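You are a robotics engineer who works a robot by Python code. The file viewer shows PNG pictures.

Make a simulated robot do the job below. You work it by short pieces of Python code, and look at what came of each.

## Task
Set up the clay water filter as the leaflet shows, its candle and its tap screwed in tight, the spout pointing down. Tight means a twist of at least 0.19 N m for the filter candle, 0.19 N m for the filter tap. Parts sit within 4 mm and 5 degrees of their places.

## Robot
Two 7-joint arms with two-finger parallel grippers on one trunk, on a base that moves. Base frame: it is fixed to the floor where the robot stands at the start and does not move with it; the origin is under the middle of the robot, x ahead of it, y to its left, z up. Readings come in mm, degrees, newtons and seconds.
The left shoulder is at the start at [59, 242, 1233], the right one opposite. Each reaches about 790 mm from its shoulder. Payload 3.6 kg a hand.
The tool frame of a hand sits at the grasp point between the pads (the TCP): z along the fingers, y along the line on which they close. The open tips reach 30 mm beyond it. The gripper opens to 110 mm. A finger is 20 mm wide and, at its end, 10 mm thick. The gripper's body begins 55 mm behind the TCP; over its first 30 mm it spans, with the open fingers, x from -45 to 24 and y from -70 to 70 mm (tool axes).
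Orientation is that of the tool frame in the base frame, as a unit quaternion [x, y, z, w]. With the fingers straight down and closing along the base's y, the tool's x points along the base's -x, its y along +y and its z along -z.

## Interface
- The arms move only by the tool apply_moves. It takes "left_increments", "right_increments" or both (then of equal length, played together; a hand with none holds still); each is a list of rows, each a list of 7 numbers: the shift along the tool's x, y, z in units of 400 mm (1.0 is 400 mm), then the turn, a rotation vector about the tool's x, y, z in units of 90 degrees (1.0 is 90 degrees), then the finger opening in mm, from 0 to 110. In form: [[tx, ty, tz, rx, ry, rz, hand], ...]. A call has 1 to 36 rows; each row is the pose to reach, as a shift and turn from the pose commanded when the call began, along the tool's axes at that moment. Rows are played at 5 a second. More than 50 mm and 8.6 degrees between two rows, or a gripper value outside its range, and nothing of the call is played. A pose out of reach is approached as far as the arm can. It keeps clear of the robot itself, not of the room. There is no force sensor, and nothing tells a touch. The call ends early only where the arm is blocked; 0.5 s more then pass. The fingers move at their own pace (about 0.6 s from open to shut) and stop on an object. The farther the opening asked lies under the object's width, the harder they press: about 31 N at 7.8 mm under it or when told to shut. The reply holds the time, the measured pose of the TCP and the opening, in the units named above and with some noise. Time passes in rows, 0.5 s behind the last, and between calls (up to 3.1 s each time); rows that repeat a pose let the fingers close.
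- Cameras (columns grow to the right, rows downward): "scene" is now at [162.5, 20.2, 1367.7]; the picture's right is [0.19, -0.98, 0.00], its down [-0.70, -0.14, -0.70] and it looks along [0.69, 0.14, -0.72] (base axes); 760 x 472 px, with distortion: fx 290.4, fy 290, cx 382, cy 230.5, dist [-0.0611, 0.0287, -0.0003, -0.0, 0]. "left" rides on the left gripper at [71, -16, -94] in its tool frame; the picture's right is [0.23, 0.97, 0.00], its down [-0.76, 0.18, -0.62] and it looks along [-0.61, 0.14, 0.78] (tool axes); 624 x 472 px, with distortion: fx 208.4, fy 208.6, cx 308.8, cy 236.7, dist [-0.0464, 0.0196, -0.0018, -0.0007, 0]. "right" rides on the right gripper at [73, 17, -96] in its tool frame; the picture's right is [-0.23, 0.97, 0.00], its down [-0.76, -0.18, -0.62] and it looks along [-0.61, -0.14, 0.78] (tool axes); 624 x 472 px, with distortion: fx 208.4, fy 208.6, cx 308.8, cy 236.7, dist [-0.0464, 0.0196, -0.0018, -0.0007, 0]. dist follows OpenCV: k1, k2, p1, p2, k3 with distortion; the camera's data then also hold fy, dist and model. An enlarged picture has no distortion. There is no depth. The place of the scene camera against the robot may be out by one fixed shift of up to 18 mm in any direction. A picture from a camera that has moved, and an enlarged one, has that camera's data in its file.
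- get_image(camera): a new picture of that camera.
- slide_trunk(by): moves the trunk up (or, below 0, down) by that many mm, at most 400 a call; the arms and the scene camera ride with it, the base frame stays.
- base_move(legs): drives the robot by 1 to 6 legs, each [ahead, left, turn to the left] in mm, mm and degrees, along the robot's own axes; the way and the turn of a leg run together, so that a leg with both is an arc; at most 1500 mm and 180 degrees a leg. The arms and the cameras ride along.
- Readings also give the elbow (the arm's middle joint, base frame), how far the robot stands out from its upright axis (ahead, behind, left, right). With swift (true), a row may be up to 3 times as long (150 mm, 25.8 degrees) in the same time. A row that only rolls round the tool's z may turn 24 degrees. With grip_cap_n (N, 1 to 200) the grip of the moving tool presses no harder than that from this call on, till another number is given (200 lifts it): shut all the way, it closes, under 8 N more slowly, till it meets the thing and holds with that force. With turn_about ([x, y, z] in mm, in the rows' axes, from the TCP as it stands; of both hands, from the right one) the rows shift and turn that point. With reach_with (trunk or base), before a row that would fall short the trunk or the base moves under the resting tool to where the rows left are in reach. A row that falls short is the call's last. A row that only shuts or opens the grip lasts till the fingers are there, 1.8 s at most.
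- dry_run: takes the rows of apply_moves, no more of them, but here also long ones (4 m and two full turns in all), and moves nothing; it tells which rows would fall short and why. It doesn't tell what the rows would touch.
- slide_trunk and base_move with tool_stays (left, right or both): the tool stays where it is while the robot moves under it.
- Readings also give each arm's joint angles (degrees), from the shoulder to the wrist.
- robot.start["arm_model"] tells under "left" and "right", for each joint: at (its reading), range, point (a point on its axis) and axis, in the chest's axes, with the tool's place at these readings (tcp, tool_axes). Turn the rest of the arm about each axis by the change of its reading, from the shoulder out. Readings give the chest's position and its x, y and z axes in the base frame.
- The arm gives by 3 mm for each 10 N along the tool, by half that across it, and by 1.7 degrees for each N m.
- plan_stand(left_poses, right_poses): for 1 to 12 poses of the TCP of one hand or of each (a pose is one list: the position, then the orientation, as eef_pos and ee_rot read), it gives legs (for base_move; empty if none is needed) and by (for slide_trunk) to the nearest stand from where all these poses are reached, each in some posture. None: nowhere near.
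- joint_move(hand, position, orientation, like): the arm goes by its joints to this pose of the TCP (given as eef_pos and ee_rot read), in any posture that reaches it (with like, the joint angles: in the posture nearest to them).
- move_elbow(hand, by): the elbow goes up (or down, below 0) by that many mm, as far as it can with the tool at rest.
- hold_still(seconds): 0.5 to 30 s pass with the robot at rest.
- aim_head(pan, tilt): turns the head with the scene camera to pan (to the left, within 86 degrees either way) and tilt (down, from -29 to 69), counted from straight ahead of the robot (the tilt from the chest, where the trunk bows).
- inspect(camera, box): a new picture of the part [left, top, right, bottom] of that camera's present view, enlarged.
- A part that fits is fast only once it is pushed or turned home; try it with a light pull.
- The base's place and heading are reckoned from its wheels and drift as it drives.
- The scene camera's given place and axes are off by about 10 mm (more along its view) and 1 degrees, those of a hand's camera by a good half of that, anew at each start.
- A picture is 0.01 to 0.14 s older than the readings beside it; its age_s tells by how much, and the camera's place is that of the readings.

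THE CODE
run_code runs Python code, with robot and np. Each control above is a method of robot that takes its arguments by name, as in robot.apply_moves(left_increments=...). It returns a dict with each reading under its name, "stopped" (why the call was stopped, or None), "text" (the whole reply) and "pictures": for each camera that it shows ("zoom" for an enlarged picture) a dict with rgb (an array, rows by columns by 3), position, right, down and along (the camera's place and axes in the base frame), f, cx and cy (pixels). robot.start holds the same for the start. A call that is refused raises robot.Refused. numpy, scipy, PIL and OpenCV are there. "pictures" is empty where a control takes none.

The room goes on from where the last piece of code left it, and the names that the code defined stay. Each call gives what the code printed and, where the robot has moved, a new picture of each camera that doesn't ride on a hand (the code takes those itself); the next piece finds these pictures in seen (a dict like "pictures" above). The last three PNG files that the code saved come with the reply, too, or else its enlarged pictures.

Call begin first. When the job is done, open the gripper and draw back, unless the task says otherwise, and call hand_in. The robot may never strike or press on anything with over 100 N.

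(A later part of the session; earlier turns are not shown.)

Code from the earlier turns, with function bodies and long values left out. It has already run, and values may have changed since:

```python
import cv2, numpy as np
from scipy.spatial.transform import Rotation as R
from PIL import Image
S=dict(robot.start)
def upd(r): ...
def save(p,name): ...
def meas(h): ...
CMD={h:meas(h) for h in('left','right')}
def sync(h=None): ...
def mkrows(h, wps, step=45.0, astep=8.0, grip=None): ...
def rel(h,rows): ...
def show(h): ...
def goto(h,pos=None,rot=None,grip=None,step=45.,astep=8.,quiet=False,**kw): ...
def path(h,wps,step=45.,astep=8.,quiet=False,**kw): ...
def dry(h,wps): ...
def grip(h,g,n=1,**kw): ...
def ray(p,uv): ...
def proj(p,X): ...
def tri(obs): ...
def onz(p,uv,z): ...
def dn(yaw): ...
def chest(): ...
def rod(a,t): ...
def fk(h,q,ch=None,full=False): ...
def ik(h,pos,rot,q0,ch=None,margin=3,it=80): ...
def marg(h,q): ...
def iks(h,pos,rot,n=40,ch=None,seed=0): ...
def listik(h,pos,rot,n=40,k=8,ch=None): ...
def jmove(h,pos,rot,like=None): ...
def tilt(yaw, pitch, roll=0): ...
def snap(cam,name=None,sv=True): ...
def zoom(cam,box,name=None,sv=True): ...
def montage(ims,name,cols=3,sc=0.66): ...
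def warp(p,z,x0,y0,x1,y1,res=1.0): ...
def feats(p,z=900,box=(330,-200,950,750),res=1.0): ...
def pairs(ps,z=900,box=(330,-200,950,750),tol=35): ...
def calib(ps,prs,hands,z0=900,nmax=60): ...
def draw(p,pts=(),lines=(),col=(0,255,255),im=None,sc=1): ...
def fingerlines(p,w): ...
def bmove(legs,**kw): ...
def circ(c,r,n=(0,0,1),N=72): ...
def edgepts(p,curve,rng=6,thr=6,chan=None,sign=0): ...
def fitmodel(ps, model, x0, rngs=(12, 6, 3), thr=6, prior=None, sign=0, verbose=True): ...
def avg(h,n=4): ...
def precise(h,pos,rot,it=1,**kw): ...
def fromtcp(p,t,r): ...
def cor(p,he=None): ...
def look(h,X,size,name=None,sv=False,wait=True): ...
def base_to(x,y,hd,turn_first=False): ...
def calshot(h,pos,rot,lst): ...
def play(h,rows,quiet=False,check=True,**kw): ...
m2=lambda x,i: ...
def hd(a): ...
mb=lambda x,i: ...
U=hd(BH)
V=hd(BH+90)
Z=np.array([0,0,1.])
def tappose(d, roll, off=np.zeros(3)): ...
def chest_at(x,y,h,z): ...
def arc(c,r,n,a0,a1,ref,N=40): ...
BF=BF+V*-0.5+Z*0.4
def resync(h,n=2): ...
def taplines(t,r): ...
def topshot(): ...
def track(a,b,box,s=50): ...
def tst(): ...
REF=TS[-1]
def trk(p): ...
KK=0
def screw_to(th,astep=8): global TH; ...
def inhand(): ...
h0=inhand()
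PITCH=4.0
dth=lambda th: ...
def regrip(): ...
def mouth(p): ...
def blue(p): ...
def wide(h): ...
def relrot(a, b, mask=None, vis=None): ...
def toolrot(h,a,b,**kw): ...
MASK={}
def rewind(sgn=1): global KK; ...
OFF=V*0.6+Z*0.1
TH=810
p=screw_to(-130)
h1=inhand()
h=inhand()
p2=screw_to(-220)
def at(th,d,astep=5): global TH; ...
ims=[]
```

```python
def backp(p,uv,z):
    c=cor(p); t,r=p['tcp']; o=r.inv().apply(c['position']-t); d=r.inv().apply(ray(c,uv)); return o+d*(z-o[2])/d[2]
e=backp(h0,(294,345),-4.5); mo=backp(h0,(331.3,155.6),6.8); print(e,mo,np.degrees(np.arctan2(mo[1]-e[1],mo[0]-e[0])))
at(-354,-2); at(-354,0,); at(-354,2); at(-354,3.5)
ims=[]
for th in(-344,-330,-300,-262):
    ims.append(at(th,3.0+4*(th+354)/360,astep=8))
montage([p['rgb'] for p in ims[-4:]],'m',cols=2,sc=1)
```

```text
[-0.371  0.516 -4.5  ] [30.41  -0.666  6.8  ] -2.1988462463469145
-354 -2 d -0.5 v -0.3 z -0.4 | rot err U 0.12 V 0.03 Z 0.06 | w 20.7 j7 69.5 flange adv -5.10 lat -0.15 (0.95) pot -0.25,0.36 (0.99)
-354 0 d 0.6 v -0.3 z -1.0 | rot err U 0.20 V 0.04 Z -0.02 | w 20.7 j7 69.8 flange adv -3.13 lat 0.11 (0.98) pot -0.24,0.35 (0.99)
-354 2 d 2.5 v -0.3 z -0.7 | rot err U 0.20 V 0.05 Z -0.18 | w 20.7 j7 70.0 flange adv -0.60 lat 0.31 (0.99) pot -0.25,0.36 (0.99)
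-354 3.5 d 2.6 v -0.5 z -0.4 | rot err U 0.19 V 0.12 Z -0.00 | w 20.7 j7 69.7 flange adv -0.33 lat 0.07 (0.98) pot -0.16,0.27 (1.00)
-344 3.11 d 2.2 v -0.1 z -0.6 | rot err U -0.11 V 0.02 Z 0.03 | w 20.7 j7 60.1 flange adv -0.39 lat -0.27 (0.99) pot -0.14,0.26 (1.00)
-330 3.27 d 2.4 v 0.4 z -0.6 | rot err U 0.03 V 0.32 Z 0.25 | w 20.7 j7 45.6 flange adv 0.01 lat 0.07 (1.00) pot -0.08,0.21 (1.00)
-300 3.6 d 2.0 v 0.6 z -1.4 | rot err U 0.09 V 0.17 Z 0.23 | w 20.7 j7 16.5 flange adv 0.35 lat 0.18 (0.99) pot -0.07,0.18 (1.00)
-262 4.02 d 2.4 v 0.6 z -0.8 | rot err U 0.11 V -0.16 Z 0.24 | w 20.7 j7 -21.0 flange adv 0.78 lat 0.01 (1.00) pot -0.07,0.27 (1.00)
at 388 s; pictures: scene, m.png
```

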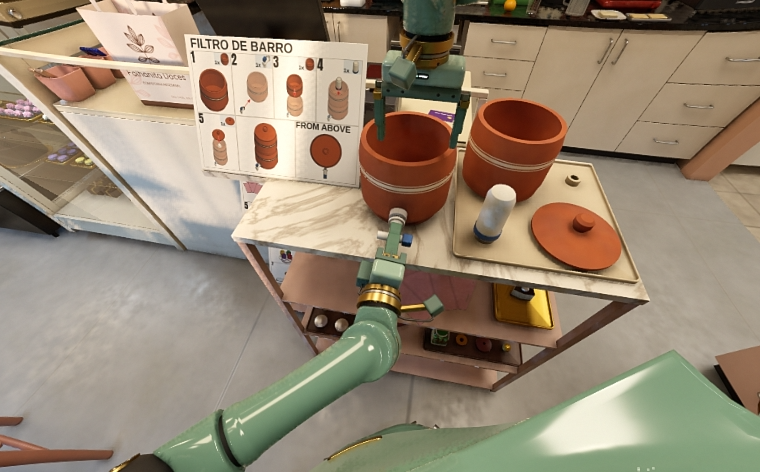

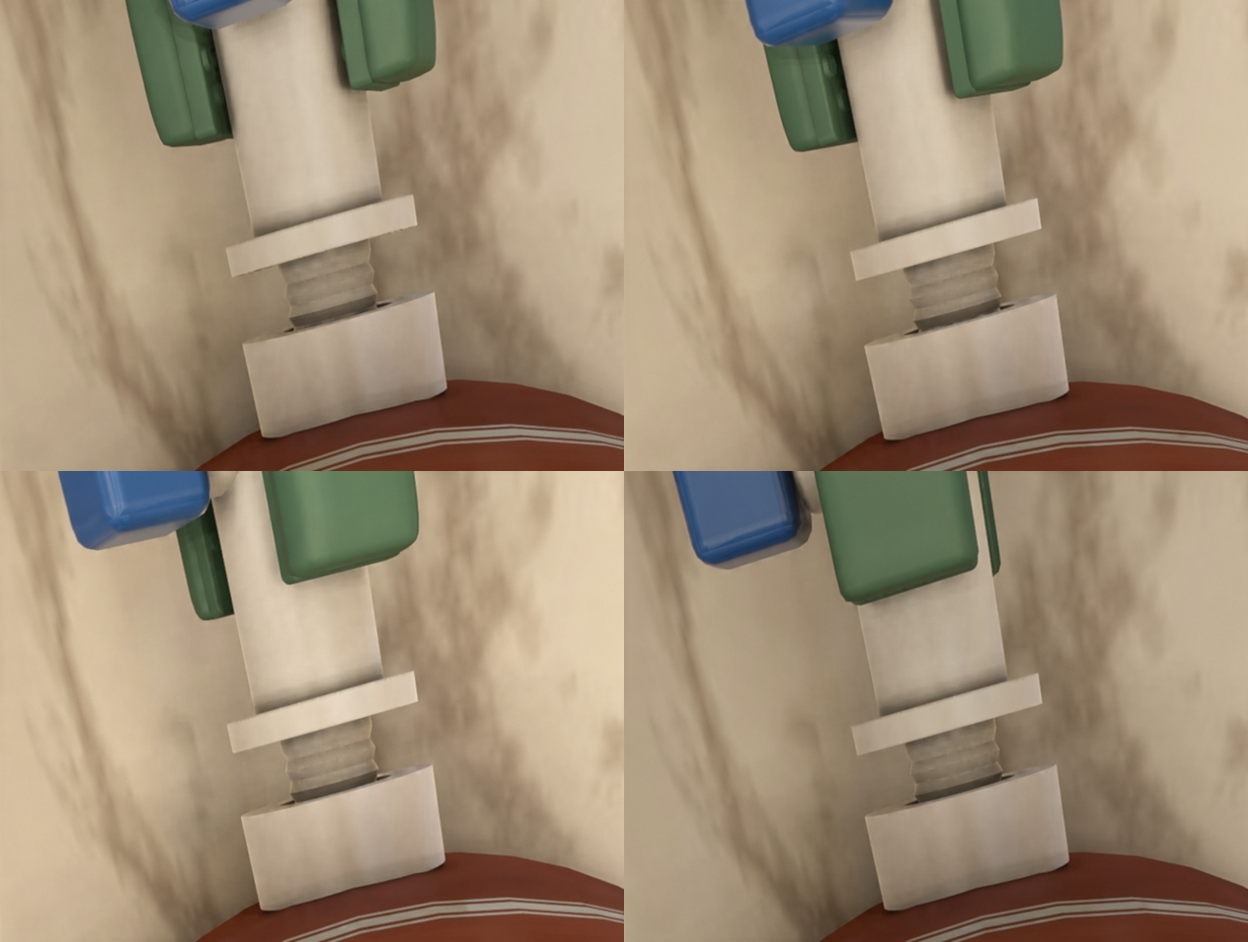

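```python
dth=lambda th:1.9+PITCH*(th+354)/360
screw_to(-200); screw_to(-130); print(blue(inhand()))
for th in(50,230,410,590):
    rewind(1); regrip(); screw_to(th-90); p=screw_to(th); h=inhand(); print(KK,mouth(h) if KK%2==0 else blue(h))
g=look('right',BF-U*2,52,wait=False)
montage([h['rgb'],g['rgb']],'m',cols=2,sc=1)
```

```text
-200 3.61 d 3.5 v 0.8 z 0.8 | rot err U 0.50 V -0.21 Z 0.16 | w 20.7 j7 -82.2 flange adv 1.44 lat 0.03 (0.99) pot -0.14,0.25 (1.00)
-130 4.39 d 4.2 v 0.5 z 0.2 | rot err U 0.01 V -0.14 Z -0.01 | w 20.7 j7 -150.9 flange adv 2.21 lat 0.17 (0.99) pot -0.18,0.27 (1.00)
324.0
-40 5.39 d 6.6 v 0.5 z -1.1 | rot err U 0.17 V 0.10 Z 0.27 | w 20.7 j7 -61.4 flange adv 3.25 lat 0.22 (0.99) pot -0.17,0.13 (1.00)
50 6.39 d 6.9 v 0.5 z -0.2 | rot err U 0.37 V -0.16 Z 0.13 | w 20.7 j7 -150.0 flange adv 4.22 lat 0.24 (0.99) pot -0.23,0.22 (1.00)
0 [325.8 151.5]
140 7.39 d 6.7 v 1.4 z -0.5 | rot err U 0.28 V -0.12 Z 0.09 | w 20.8 j7 -60.1 flange adv 5.21 lat 0.35 (0.99) pot -0.17,0.10 (1.00)
230 8.39 d 8.0 v 0.4 z -0.0 | rot err U 0.11 V -0.08 Z 0.09 | w 20.8 j7 -147.8 flange adv 6.17 lat 0.37 (0.97) pot -0.30,0.22 (1.00)
1 325.5
320 9.39 d 8.9 v 0.6 z -0.2 | rot err U 0.01 V 0.00 Z 0.29 | w 20.6 j7 -58.4 flange adv 7.20 lat 0.43 (0.98) pot -0.12,-0.04 (1.00)
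410 10.39 d 10.5 v 0.4 z -0.8 | rot err U -0.03 V -0.14 Z 0.18 | w 20.6 j7 -145.7 flange adv 8.12 lat 0.49 (0.95) pot -0.20,0.01 (1.00)
2 [327.3 150.9]
500 11.39 d 12.7 v 0.6 z 0.3 | rot err U 0.39 V 0.25 Z 0.13 | w 20.7 j7 -57.0 flange adv 9.12 lat 0.45 (0.96) pot -0.20,0.06 (1.00)
590 12.39 d 12.2 v 1.2 z 0.8 | rot err U 0.25 V -0.06 Z 0.46 | w 20.7 j7 -142.9 flange adv 10.00 lat 0.47 (0.90) pot -0.28,0.14 (1.00)
3 325.3
at 454 s; pictures: scene, m.png
```

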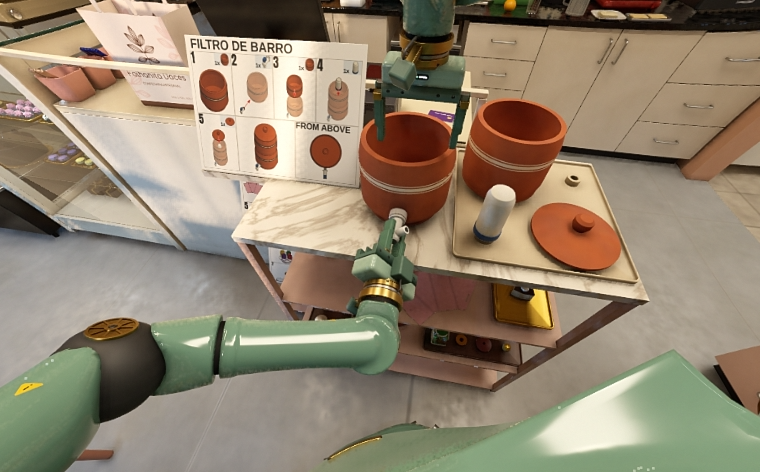

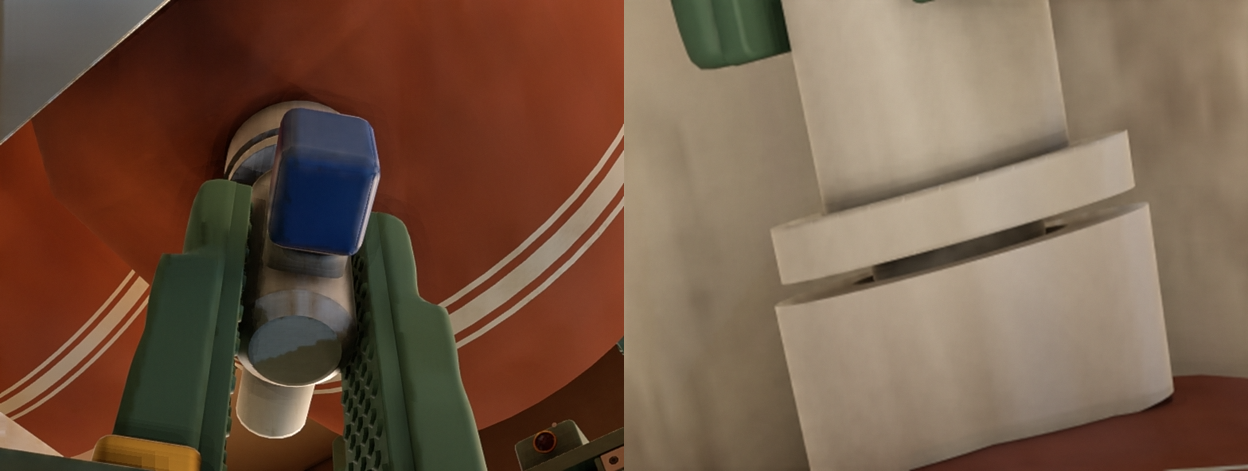

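```python
rewind(1); regrip(); screw_to(690); H0=inhand(); m0=mouth(H0); print(m0)
for th in range(708,760,4):
    p=screw_to(th,astep=4); h=inhand(); m_=mouth(h); print('   mouth',m_)
    if m_ is None or abs(m_[0]-m0[0])>4: break
g=look('right',BF-U*2,52,wait=False)
montage([h['rgb'],g['rgb']],'m',cols=2,sc=1)
```

```text
690 13.5 d 14.1 v -0.1 z 0.6 | rot err U 0.42 V -0.03 Z 0.18 | w 20.5 j7 -64.1 flange adv 10.99 lat 0.58 (0.87) pot -0.99,-0.63 (0.99)
[326.5 157.2]
708 13.7 d 14.3 v 0.2 z 0.7 | rot err U -0.00 V -0.08 Z 0.35 | w 20.5 j7 -80.8 flange adv 11.13 lat 0.47 (0.86) pot -1.08,-0.25 (1.00)
   mouth [326.2 157.4]
712 13.74 d 14.3 v 0.0 z 0.7 | rot err U -0.25 V -0.04 Z 0.21 | w 20.5 j7 -84.5 flange adv 11.18 lat 0.53 (0.86) pot -0.92,-0.22 (1.00)
   mouth [326.2 157.5]
716 13.79 d 14.3 v -0.0 z 0.7 | rot err U 0.09 V -0.08 Z 0.16 | w 20.5 j7 -88.6 flange adv 11.18 lat 0.52 (0.86) pot -0.96,-0.40 (1.00)
   mouth [326.1 157.7]
720 13.83 d 14.4 v 0.1 z 0.8 | rot err U -0.40 V -0.05 Z 0.25 | w 20.5 j7 -92.1 flange adv 11.24 lat 0.47 (0.84) pot -0.78,-0.44 (1.00)
   mouth [326.1 157.7]
724 13.88 d 14.4 v -0.0 z 0.7 | rot err U -0.40 V -0.04 Z 0.15 | w 20.5 j7 -95.4 flange adv 11.28 lat 0.54 (0.84) pot -0.70,-0.25 (1.00)
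   mouth [326.  157.9]
728 13.92 d 14.4 v -0.0 z 0.7 | rot err U -0.31 V -0.03 Z 0.13 | w 20.5 j7 -99.4 flange adv 11.32 lat 0.54 (0.84) pot -0.69,-0.25 (1.00)
   mouth [326.3 157.4]
732 13.97 d 14.5 v -0.0 z 0.7 | rot err U -0.72 V 0.01 Z 0.10 | w 20.5 j7 -102.9 flange adv 11.38 lat 0.52 (0.84) pot -1.14,-0.42 (0.99)
   mouth [325.  157.1]
736 14.01 d 14.4 v 0.1 z 0.1 | rot err U -0.19 V 0.00 Z 0.11 | w 20.5 j7 -107.1 flange adv 11.41 lat 0.46 (0.84) pot -1.38,-0.66 (0.99)
   mouth [310.6 158.8]
at 475 s; pictures: scene, m.png
```

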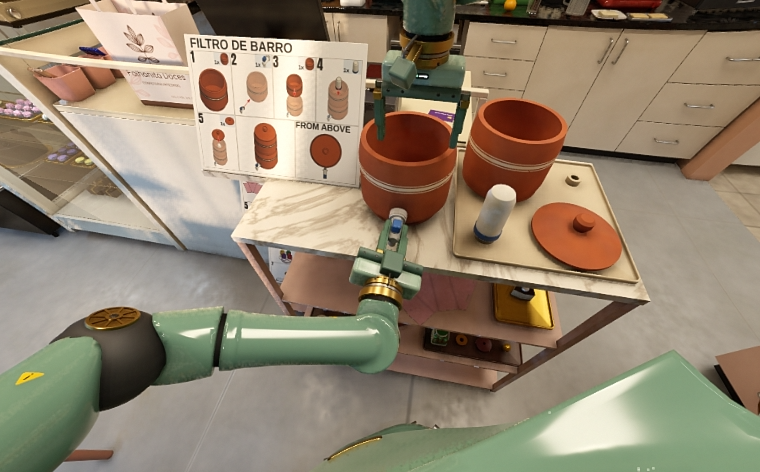

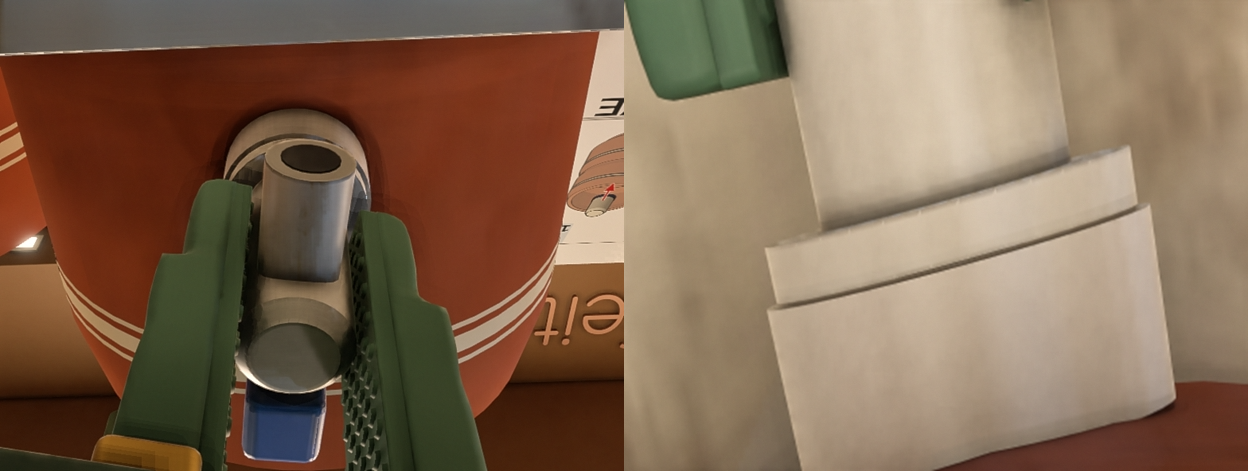

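```python
def springback(h,g):
    upd(robot.hold_still(seconds=0.5)); wa=snap(h); r0=meas(h)[1]
    grip(h,g,n=3,quiet=True); upd(robot.hold_still(seconds=0.5)); wb=snap(h); r1=meas(h)[1]
    rv,n=toolrot(h,wa,wb,mask=MASK[h]); print('spring-back cam',rv,n,'reading',np.degrees((r0.inv()*r1).as_rotvec()).round(2),'-> N m',round(rv[2]/1.7,3))
springback('left',36)
goto('left',*tappose(dth(TH)-48,0,OFF),step=20)
SV=[]
for rl,off in((0,Z*0),(-180,Z*0)):
    goto('left',*tappose(dth(TH)-48,rl,OFF+off),quiet=True); SV.append(look('left',BF-U*38,120))
def tapmodel(bf,ang,bh=None):
    u=U if bh is None else hd(bh)
    e=bf-u*52.1; c=bf-u*40.7; dd=R.from_rotvec(u*np.radians(ang)).apply([0,0,-1]); s=np.cross(u,dd)
    return [circ(e,8.3,u),circ(e+u*2.5,11,u),circ(c+dd*30.5,7,dd),circ(bf-u*4,16,u),np.array([c-dd*32+s*7-u*8,c-dd*32-s*7-u*8,c-dd*16-s*7-u*8,c-dd*16+s*7-u*8,c-dd*32+s*7-u*8])]
montage([draw(p,lines=tapmodel(BF,8)) for p in SV]+[p['rgb'] for p in SV],'m',cols=2,sc=1)
```

```text
spring-back cam [0.011 0.012 0.008] 238 reading [ 0.16 -0.02 -0.  ] -> N m 0.005
left pos [446.3 388.4 976. ] err [-0.132  1.511 -0.2  ] roterr [0.11 0.23 0.08] grip 36.0 J [54.9, 3.0, -115.1, 93.6, 105.0, 92.6, -98.7] t 477.6
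at 484 s; pictures: scene, m.png
```

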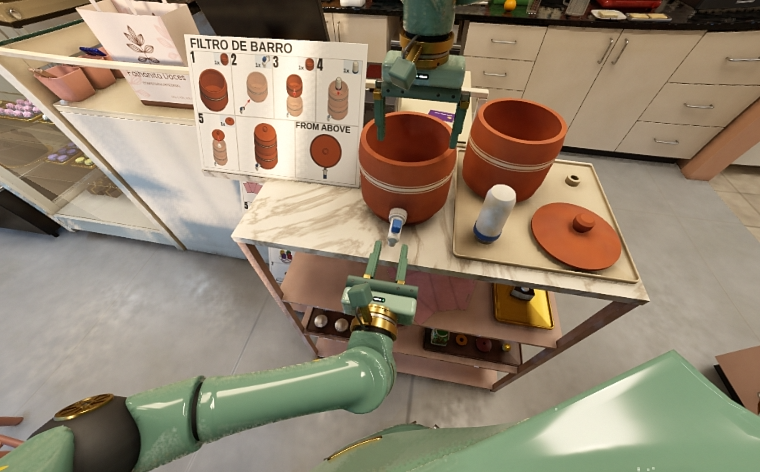

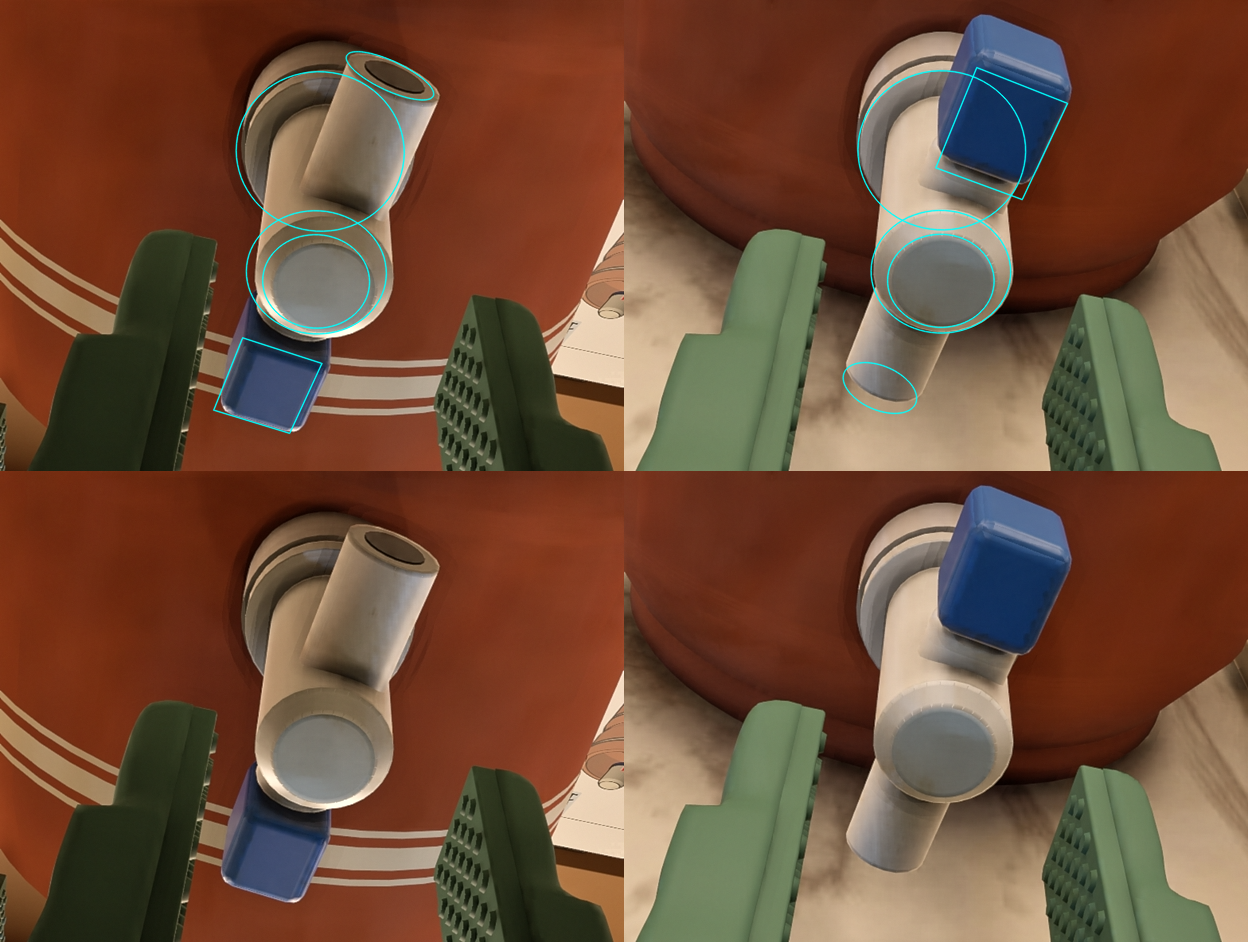

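```python
TH=730.2; KK=4
goto('left',*tappose(dth(TH)-48,TH-720,OFF),quiet=True)
goto('left',*tappose(dth(TH),TH-720,OFF),step=15,quiet=True)
regrip(); print(mouth(inhand()))
screw_to(722,astep=3); print(mouth(inhand())); screw_to(490); print(mouth(inhand()))
for th in(310,130,-50,-130):
    rewind(-1); regrip(); p=screw_to(th); h=inhand(); print(KK,mouth(h) if KK%2==0 else blue(h))
rewind(-1); regrip(); p=screw_to(-310); h=inhand(); print(KK,blue(h))
for th in range(-324,-366,-2):
    p=at(th,dth(th)-1.3)
    f,_=track(REF,p,(222,222,262,285),s=75); b,_=track(REF,p,(235,375,455,450),s=30)
    if (f-b)[1]/5.75<-1.0: break
print(blue(inhand()))
```

```text
DRY: left hand would fall short: row 14, 15, 16, 17, 18, 19, 20, 21, 22 (row 14: joint 7 at its end (1 is at the shoulder); short by 0.0 mm and 7.0 degrees; the last pose is in reach with the trunk moved by -50.0 mm; with reach_with the robot looks for a place from which the rows are in reach)
Traceback (most recent call last):
  File "code58", line 3, in <module>
    goto('left',*tappose(dth(TH)-48,TH-720,OFF),quiet=True)
    ~~~~^^^^^^^^^^^^^^^^^^^^^^^^^^^^^^^^^^^^^^^^^^^^^^^^^^^
  File "code3", line 44, in goto
    return play(h,mkrows(h,[(pos,rot)],step,astep,grip),quiet,**kw)
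  File "code32", line 10, in play
    if 'fall short' in t: print('DRY:',t); raise RuntimeError('dry')
                                           ^^^^^^^^^^^^^^^^^^^^^^^^^
RuntimeError: dry
at 484 s; pictures: scene
```

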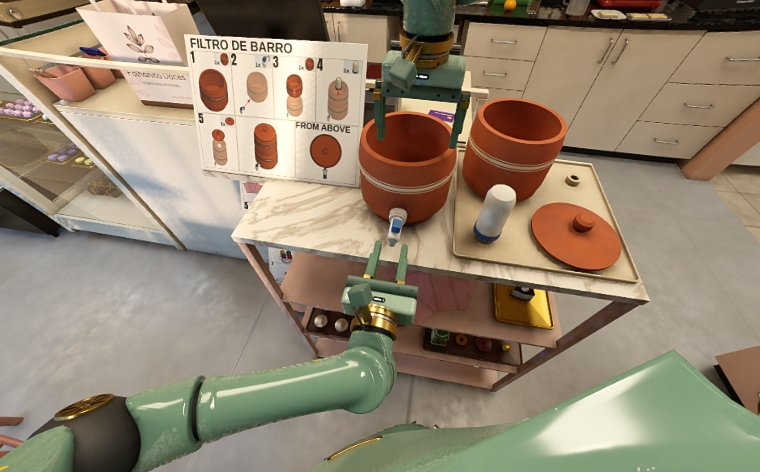

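```python
goto('left',*tappose(dth(TH)-48,-85,OFF),quiet=True)
goto('left',*tappose(dth(TH)-48,TH-720,OFF),quiet=True)
goto('left',*tappose(dth(TH),TH-720,OFF),step=15,quiet=True)
regrip(); print(mouth(inhand()))
screw_to(722,astep=3); print(mouth(inhand())); screw_to(490); print(mouth(inhand()))
for th in(310,130,-50,-130):
    rewind(-1); regrip(); p=screw_to(th); h=inhand(); print(KK,mouth(h) if KK%2==0 else blue(h))
montage([p['rgb'],h['rgb']],'m',cols=2,sc=1)
```

```text
[327.3 161.7]
722 13.86 d 13.0 v 0.2 z -1.3 | rot err U 0.42 V 0.22 Z 0.16 | w 20.8 j7 -94.5 flange adv 11.31 lat 0.52 (0.83) pot -0.85,-0.16 (0.99)
[327.3 161.8]
490 11.28 d 11.7 v 2.2 z 1.9 | rot err U -0.33 V -0.20 Z 0.12 | w 20.8 j7 130.7 flange adv 8.95 lat 0.50 (0.96) pot -0.19,0.38 (1.00)
[327.9 161.2]
310 9.28 d 9.7 v 0.6 z 1.3 | rot err U -0.08 V -0.13 Z 0.01 | w 20.7 j7 129.3 flange adv 7.06 lat 0.43 (0.98) pot -0.26,0.33 (1.00)
3 328.8
130 7.28 d 8.3 v 0.3 z -0.2 | rot err U 0.09 V -0.03 Z -0.02 | w 21.0 j7 128.1 flange adv 5.07 lat 0.26 (0.98) pot -0.12,0.37 (1.00)
2 [328.  156.7]
-50 5.28 d 6.0 v -0.2 z 0.7 | rot err U -0.13 V -0.32 Z 0.01 | w 20.9 j7 127.3 flange adv 3.10 lat 0.23 (0.99) pot -0.12,0.20 (1.00)
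1 328.8
-130 4.39 d 4.5 v -0.7 z -0.9 | rot err U 0.01 V -0.14 Z -0.01 | w 20.9 j7 27.3 flange adv 2.20 lat 0.23 (0.99) pot -0.29,0.21 (1.00)
0 [328.7 152.6]
at 555 s; pictures: scene, m.png
```

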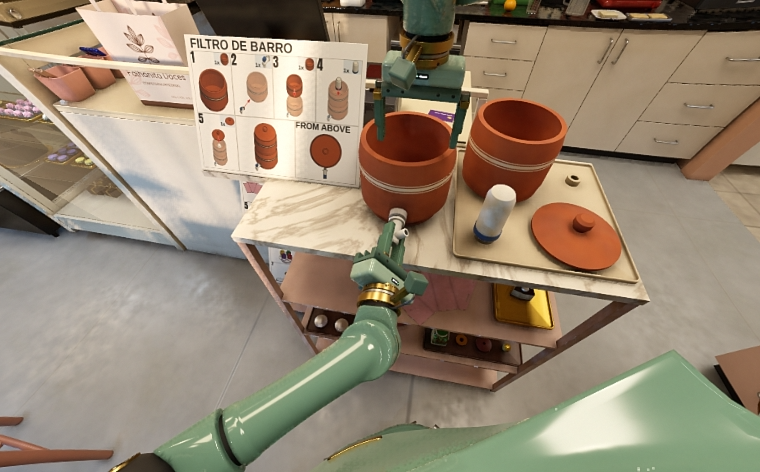

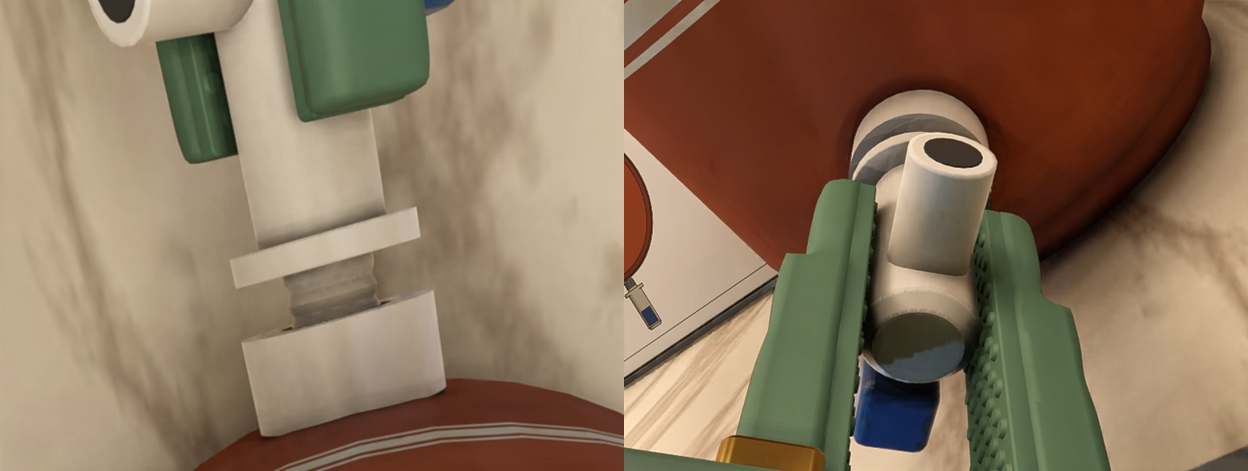

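```python
rewind(-1); regrip(); p=screw_to(-310); h=inhand(); print(KK,blue(h))
def adv(p):
    f,_=track(REF,p,(222,222,262,285),s=75); b,_=track(REF,p,(235,375,455,450),s=30)
    return (f-b)@np.array([.17,.985])/5.75
for th in range(-324,-366,-2):
    p=at(th,dth(th)-1.3)
    if adv(p)<-0.8: break
print(blue(inhand()))
```

```text
-310 2.39 d 2.7 v 0.6 z -0.4 | rot err U 0.18 V -0.04 Z 0.02 | w 21.0 j7 26.3 flange adv 0.22 lat 0.16 (0.99) pot -0.11,0.21 (1.00)
-1 327.7
-324 0.93 d 2.6 v 0.5 z -0.3 | rot err U 0.14 V -0.12 Z -0.01 | w 21.0 j7 40.4 flange adv 0.00 lat 0.05 (0.99) pot -0.27,0.17 (0.99)
-326 0.91 d 2.6 v 0.5 z -0.2 | rot err U 0.00 V -0.21 Z -0.03 | w 21.0 j7 42.4 flange adv -0.03 lat 0.01 (0.99) pot -0.27,0.18 (0.99)
-328 0.89 d 2.5 v 0.5 z -0.3 | rot err U 0.05 V -0.11 Z -0.02 | w 21.0 j7 44.4 flange adv -0.02 lat -0.01 (0.99) pot -0.31,0.17 (0.99)
-330 0.87 d 2.5 v 0.5 z -0.3 | rot err U 0.09 V -0.10 Z -0.03 | w 21.0 j7 46.3 flange adv -0.08 lat -0.01 (0.99) pot -0.27,0.16 (0.99)
-332 0.84 d 2.5 v 0.6 z -0.3 | rot err U 0.05 V -0.12 Z 0.04 | w 21.0 j7 48.3 flange adv -0.12 lat 0.09 (0.99) pot -0.30,0.16 (0.99)
-334 0.82 d 2.5 v 0.5 z -0.3 | rot err U -0.03 V -0.13 Z 0.01 | w 21.0 j7 50.2 flange adv -0.14 lat 0.09 (0.99) pot -0.30,0.16 (0.99)
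-336 0.8 d 2.4 v 0.7 z -0.3 | rot err U -0.14 V -0.09 Z 0.17 | w 21.0 j7 52.2 flange adv -0.13 lat 0.02 (0.99) pot -0.31,0.16 (0.99)
-338 0.78 d 2.4 v 0.6 z -0.3 | rot err U 0.12 V -0.13 Z 0.12 | w 21.0 j7 54.1 flange adv -0.15 lat 0.00 (0.99) pot -0.24,0.15 (0.99)
-340 0.76 d 0.3 v 0.5 z 0.2 | rot err U -0.14 V 0.01 Z 0.11 | w 21.0 j7 55.9 flange adv -2.43 lat -0.18 (0.99) pot -0.14,0.22 (1.00)
328.4
at 580 s; pictures: scene, 1104_zoom.png, 1108_zoom.png, 1109_zoom.png
```

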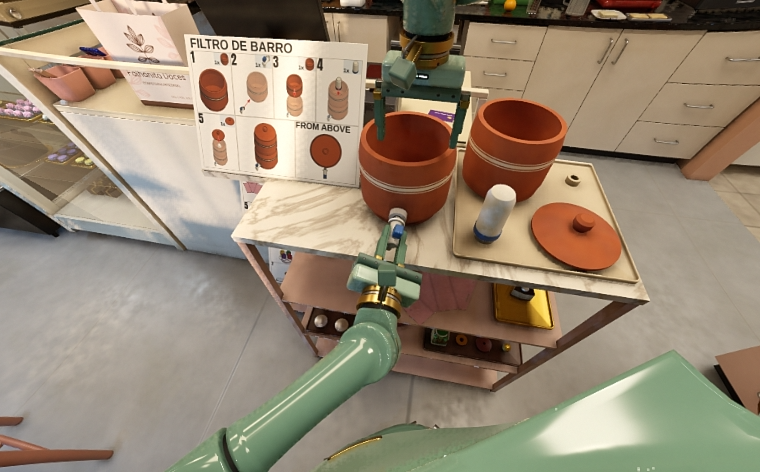

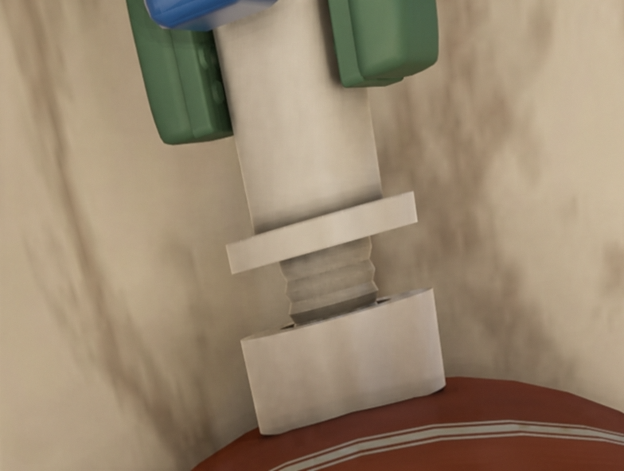

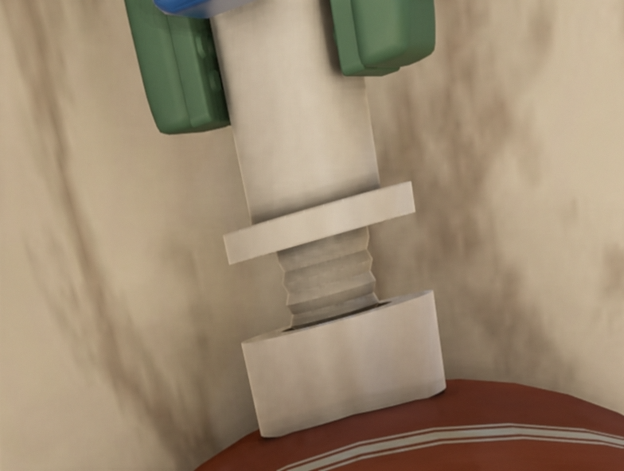

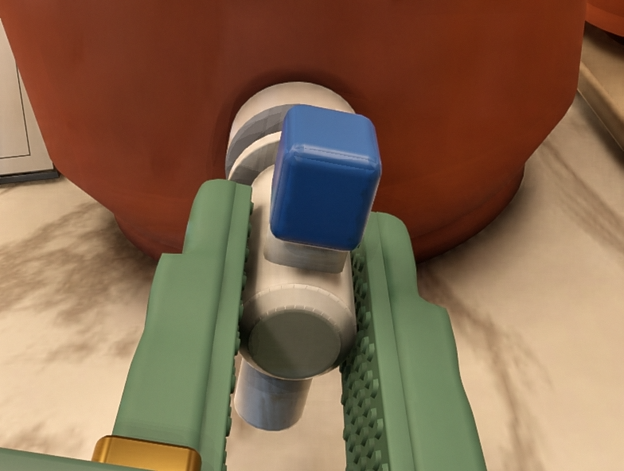

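```python
def at(th,d,astep=5,pr=True):
    global TH
    goto('left',*tappose(d,th-180*KK,OFF),astep=astep,step=2,quiet=True); TH=th
    upd(robot.hold_still(seconds=0.5)); p=topshot()
    if pr: print(th,round(d,2),tst(),trk(p))
    return p
def start(th0,push=4.2):
    at(th0,-1,pr=False); at(th0,1.5,pr=False); at(th0,push)
    at(th0+42,push+0.3,astep=7); print('blue',blue(inhand()))
def release(ths):
    for th in ths:
        p=at(th,0.8,pr=False); a=adv(p); print('  ',th,round(a,2),end=';')
        if a<-0.8: print(' released'); return th
    print(' held'); return None
for k in range(2):
    start(-349); release([-325,-333,-337]+list(np.arange(-340,-366,-1.5)))
```

```text
-349 4.2 d 2.9 v 1.1 z -0.1 | rot err U 0.20 V 0.01 Z 0.02 | w 21.0 j7 65.0 flange adv -0.09 lat -0.12 (0.99) pot 0.01,0.27 (1.00)
-307 4.5 d 3.2 v 1.2 z 0.5 | rot err U 0.00 V -0.16 Z 0.06 | w 21.0 j7 23.5 flange adv 0.26 lat 0.14 (0.99) pot 0.04,0.19 (1.00)
blue 326.9
   -325 -0.05;   -333 -0.18;   -337 -2.14; released
-349 4.2 d 1.2 v 1.1 z -0.4 | rot err U 0.46 V -0.03 Z -0.07 | w 21.0 j7 65.0 flange adv -0.07 lat 0.23 (0.99) pot 0.06,0.22 (1.00)
-307 4.5 d 1.5 v 0.9 z 0.1 | rot err U -0.00 V -0.09 Z -0.08 | w 21.0 j7 23.4 flange adv 0.24 lat 0.09 (0.99) pot -0.04,0.24 (1.00)
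blue 327.1
   -325 -0.06;   -333 -0.17;   -337 -2.46; released
at 599 s; pictures: scene, 1160_zoom.png, 1164_zoom.png, 1168_zoom.png
```

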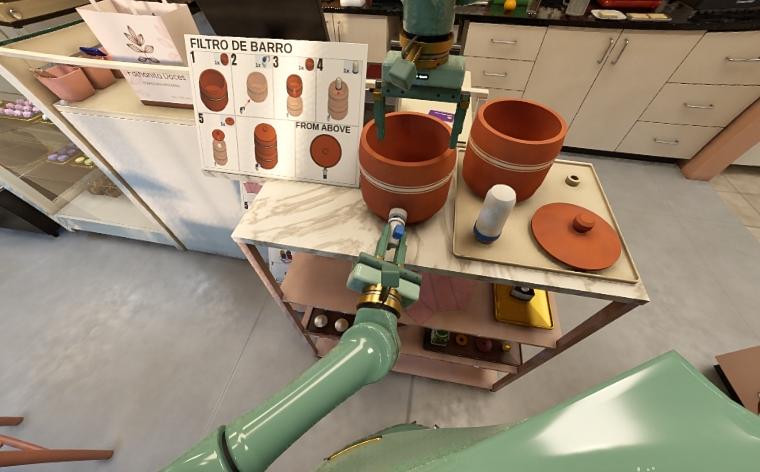

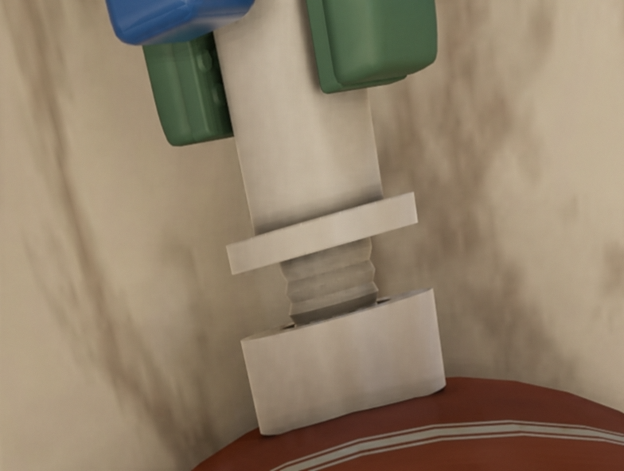

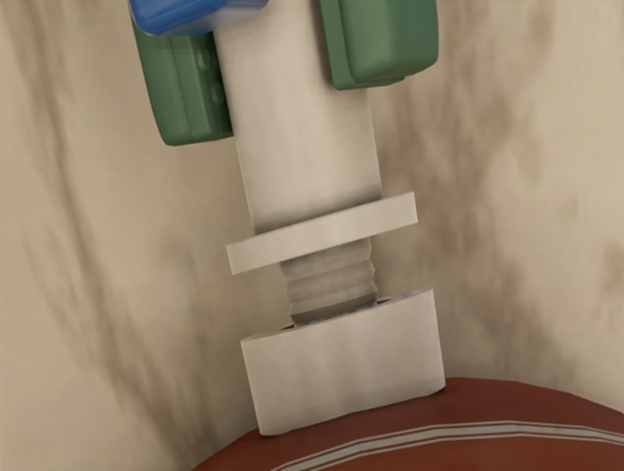

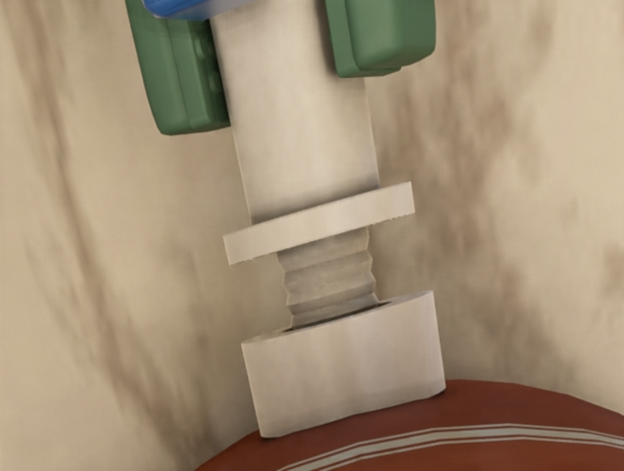

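```python
for k in range(2):
    start(-360.5); release([-330,-338]+list(np.arange(-341,-366,-1.5)))
print(blue(inhand()))
Image.fromarray(inhand()['rgb']).save('m.png')
```

```text
-360.5 4.2 d 1.9 v 1.5 z -0.7 | rot err U 0.04 V -0.22 Z 0.01 | w 21.0 j7 77.2 flange adv -0.26 lat 0.26 (0.99) pot 0.04,0.19 (1.00)
-318.5 4.5 d 3.4 v -0.6 z 0.3 | rot err U -0.07 V -0.09 Z -0.16 | w 21.0 j7 35.2 flange adv 0.26 lat 0.03 (0.99) pot 0.07,0.29 (1.00)
blue 326.9
   -330 0.01;   -338 -0.06;   -341.0 -0.13;   -342.5 -0.13;   -344.0 -0.14;   -345.5 -0.14;   -347.0 -2.38; released
-360.5 4.2 d 1.9 v -0.0 z -0.4 | rot err U -0.01 V 0.18 Z -0.00 | w 21.0 j7 76.1 flange adv -0.37 lat -0.05 (0.99) pot 0.08,0.23 (1.00)
-318.5 4.5 d 2.3 v 0.3 z 0.2 | rot err U -0.19 V 0.03 Z 0.16 | w 21.0 j7 35.0 flange adv 0.22 lat 0.15 (0.99) pot 0.07,0.16 (1.00)
blue 323.9
   -330 0.02;   -338 -0.08;   -341.0 -0.13;   -342.5 -0.14;   -344.0 -0.16;   -345.5 -2.5; released
324.5
at 625 s; pictures: scene, m.png
```

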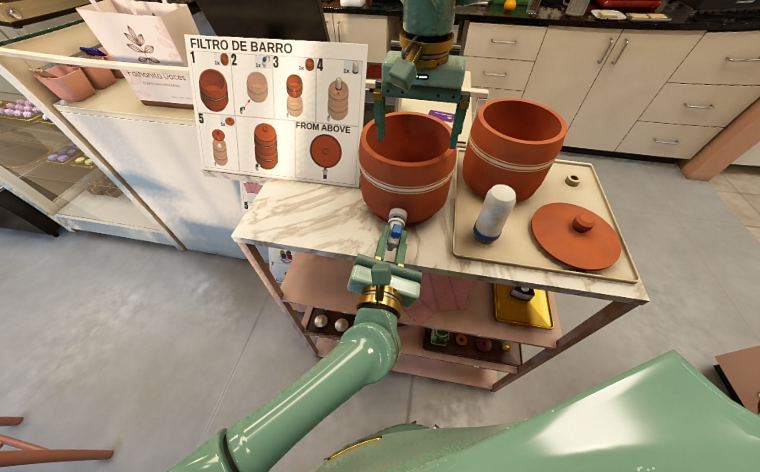

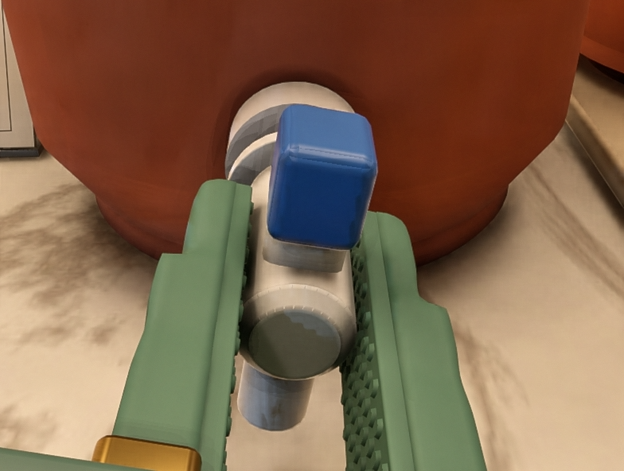

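```python
start(-360.2); res=release([-330,-338,-342.5])
if res is None:
    dth=lambda th:1.8+PITCH*(th+354)/360
    screw_to(-200); screw_to(-130); print(blue(inhand()))
    for th in(50,230,410,590):
        rewind(1); regrip(); p=screw_to(th); h=inhand(); print(KK,mouth(h) if KK%2==0 else blue(h))
    rewind(1); regrip(); screw_to(700); H0=inhand(); m0=mouth(H0); print(m0)
    g=look('right',BF-U*2,52,wait=False)
    montage([H0['rgb'],g['rgb']],'m',cols=2,sc=1)
```

```text
-360.2 4.2 d 1.5 v 1.0 z 0.7 | rot err U -0.05 V 0.05 Z -0.08 | w 21.0 j7 76.2 flange adv -0.10 lat -0.04 (0.99) pot 0.12,0.17 (1.00)
-318.2 4.5 d 1.7 v 1.3 z 1.1 | rot err U -0.34 V 0.05 Z 0.17 | w 21.0 j7 34.5 flange adv 0.24 lat 0.14 (0.99) pot 0.09,0.13 (1.00)
blue 323.5
   -330 0.02;   -338 -0.06;   -342.5 -0.12; held
-200 3.51 d 4.2 v -0.1 z -0.7 | rot err U 0.32 V -0.09 Z -0.03 | w 21.0 j7 -82.5 flange adv 1.56 lat 0.09 (0.99) pot -0.07,0.12 (1.00)
-130 4.29 d 4.5 v 1.6 z 0.4 | rot err U 0.11 V -0.08 Z 0.09 | w 21.0 j7 -151.5 flange adv 2.33 lat 0.19 (0.99) pot -0.16,0.15 (1.00)
323.0
50 6.29 d 7.4 v 0.5 z -0.8 | rot err U 0.28 V 0.01 Z 0.12 | w 21.0 j7 -150.2 flange adv 4.35 lat 0.19 (0.98) pot -0.08,0.06 (1.00)
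0 [324.  152.4]
230 8.29 d 8.8 v 1.7 z -0.2 | rot err U 0.26 V -0.13 Z 0.24 | w 20.9 j7 -148.5 flange adv 6.26 lat 0.36 (0.97) pot -0.19,0.09 (1.00)
1 323.7
410 10.29 d 9.7 v 0.8 z -0.6 | rot err U 0.24 V 0.01 Z 0.31 | w 20.8 j7 -146.6 flange adv 8.19 lat 0.45 (0.96) pot -0.20,0.13 (1.00)
2 [325.  150.7]
590 12.29 d 11.7 v 1.6 z 0.1 | rot err U 0.36 V -0.01 Z 0.20 | w 20.7 j7 -143.6 flange adv 10.09 lat 0.51 (0.90) pot -0.32,0.12 (1.00)
3 324.0
700 13.51 d 12.8 v 0.7 z 0.2 | rot err U 0.24 V -0.06 Z 0.21 | w 20.6 j7 -74.1 flange adv 11.14 lat 0.49 (0.86) pot -1.05,-0.20 (1.00)
[326.9 154.3]
at 711 s; pictures: scene, m.png
```

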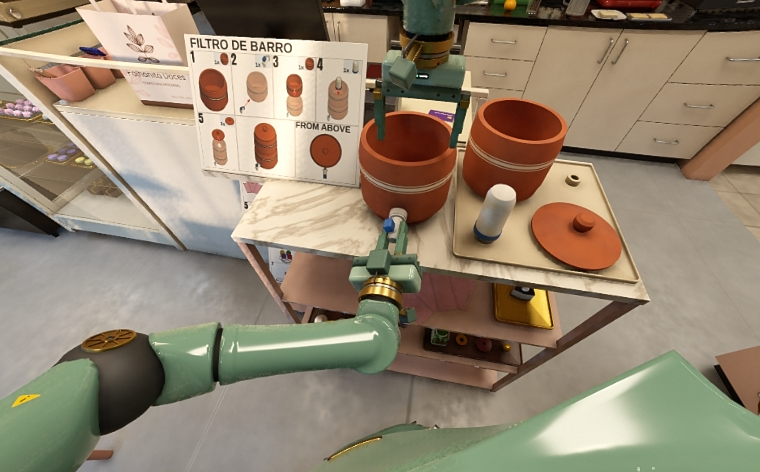

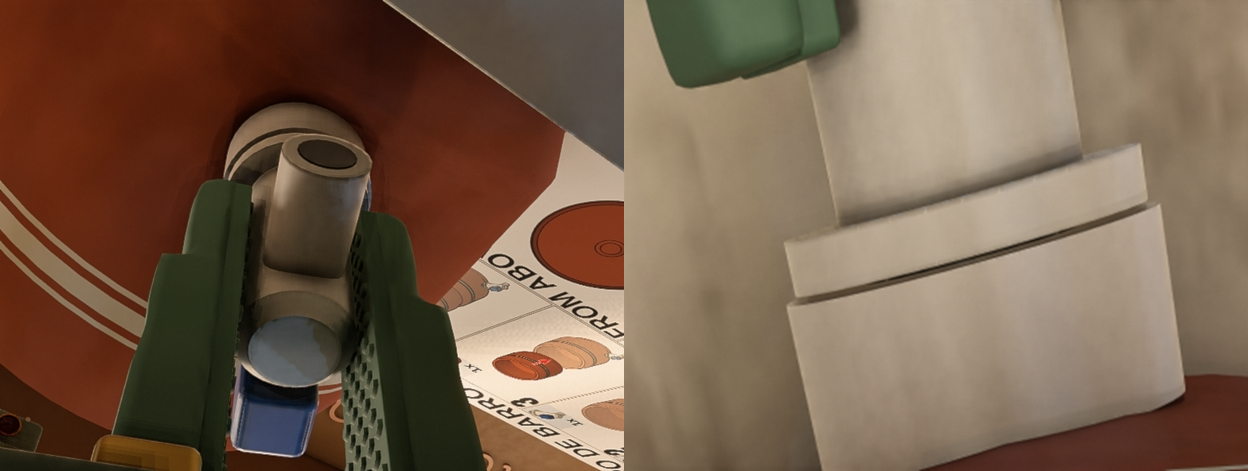

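```python
def mouth(p):
    g=cv2.GaussianBlur(p['rgb'].astype(float).mean(2),(0,0),1)
    best=None
    for thr in (0.5,0.6,0.7):
        sub=g[120:195,215:390]; ring=np.percentile(g[135:175,260:350],85); m=(sub<thr*ring).astype(np.uint8)
        m=cv2.morphologyEx(m,cv2.MORPH_OPEN,np.ones((7,7),np.uint8))
        n,lab,st,ce=cv2.connectedComponentsWithStats(m)
        b=[k for k in range(1,n) if 800<st[k,4]<2000 and st[k,0]>0 and st[k,1]>0 and st[k,0]+st[k,2]<175 and st[k,1]+st[k,3]<75]
        if b: return (ce[b[0]]+[215,120]).round(1)
def giveU():
    return np.degrees((meas('left')[1]*CMD['left'][1].inv()).as_rotvec())@U
dth=lambda th:1.8+PITCH*(min(th,725)+354)/360
LG=[]
for th in list(range(712,736,2)):
    p=screw_to(th,astep=4); h=inhand(); m_=mouth(h); print('   mouth',m_); LG.append((th,p,h))
    if giveU()<-1.0 or S['left_grip_width']>21.6: break
montage([h['rgb'],p['rgb']],'m',cols=2,sc=1)
```

```text
712 13.64 d 12.9 v 0.5 z 0.2 | rot err U -0.17 V -0.03 Z 0.13 | w 20.6 j7 -85.3 flange adv 11.25 lat 0.55 (0.86) pot -0.86,-0.21 (1.00)
   mouth [326.6 154.7]
714 13.67 d 12.9 v 0.5 z 0.1 | rot err U -0.21 V -0.04 Z 0.14 | w 20.6 j7 -87.3 flange adv 11.24 lat 0.59 (0.84) pot -0.79,-0.19 (1.00)
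   mouth [326.6 154.3]
716 13.69 d 12.9 v 0.5 z 0.2 | rot err U -0.40 V -0.06 Z 0.15 | w 20.6 j7 -89.0 flange adv 11.28 lat 0.51 (0.85) pot -0.75,-0.20 (1.00)
   mouth [326.3 154.3]
718 13.71 d 12.9 v 0.6 z 0.2 | rot err U -0.44 V -0.06 Z 0.16 | w 20.6 j7 -90.9 flange adv 11.30 lat 0.48 (0.84) pot -0.77,-0.30 (1.00)
   mouth [326.2 154.2]
720 13.73 d 12.9 v 0.7 z 0.3 | rot err U -0.30 V -0.20 Z 0.33 | w 20.6 j7 -92.6 flange adv 11.34 lat 0.51 (0.84) pot -0.63,-0.29 (1.00)
   mouth [325.5 154.7]
722 13.76 d 13.0 v 0.7 z 0.2 | rot err U -0.44 V -0.05 Z 0.24 | w 20.6 j7 -94.5 flange adv 11.36 lat 0.54 (0.83) pot -0.61,-0.28 (1.00)
   mouth [325.1 154.6]
724 13.78 d 13.0 v 0.6 z 0.2 | rot err U -0.55 V -0.14 Z 0.16 | w 20.6 j7 -96.1 flange adv 11.37 lat 0.55 (0.84) pot -0.47,-0.14 (1.00)
   mouth [322.4 154.5]
726 13.79 d 13.0 v 0.6 z 0.2 | rot err U -0.33 V -0.28 Z 0.22 | w 20.6 j7 -98.1 flange adv 11.35 lat 0.57 (0.83) pot -0.43,-0.11 (1.00)
   mouth [318.7 154.8]
728 13.79 d 13.0 v 0.6 z -0.4 | rot err U -0.35 V 0.21 Z 0.16 | w 20.6 j7 -100.3 flange adv 11.37 lat 0.58 (0.83) pot -0.54,-0.18 (1.00)
   mouth [312.2 154.2]
730 13.79 d 13.0 v 0.7 z -0.3 | rot err U -0.42 V -0.12 Z 0.18 | w 20.6 j7 -101.8 flange adv 11.39 lat 0.54 (0.83) pot -0.57,-0.14 (1.00)
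   mouth [307.4 155.7]
732 13.79 d 13.9 v 0.4 z -0.4 | rot err U -0.52 V -0.20 Z 0.07 | w 20.9 j7 -103.8 flange adv 11.37 lat 0.56 (0.84) pot -0.70,-0.27 (1.00)
   mouth [303.7 156.2]
734 13.79 d 13.9 v 0.7 z -0.8 | rot err U -0.52 V 0.18 Z 0.34 | w 20.7 j7 -105.9 flange adv 11.42 lat 0.58 (0.83) pot -0.79,-0.31 (1.00)
   mouth [301.2 155.1]
at 723 s; pictures: scene, m.png
```

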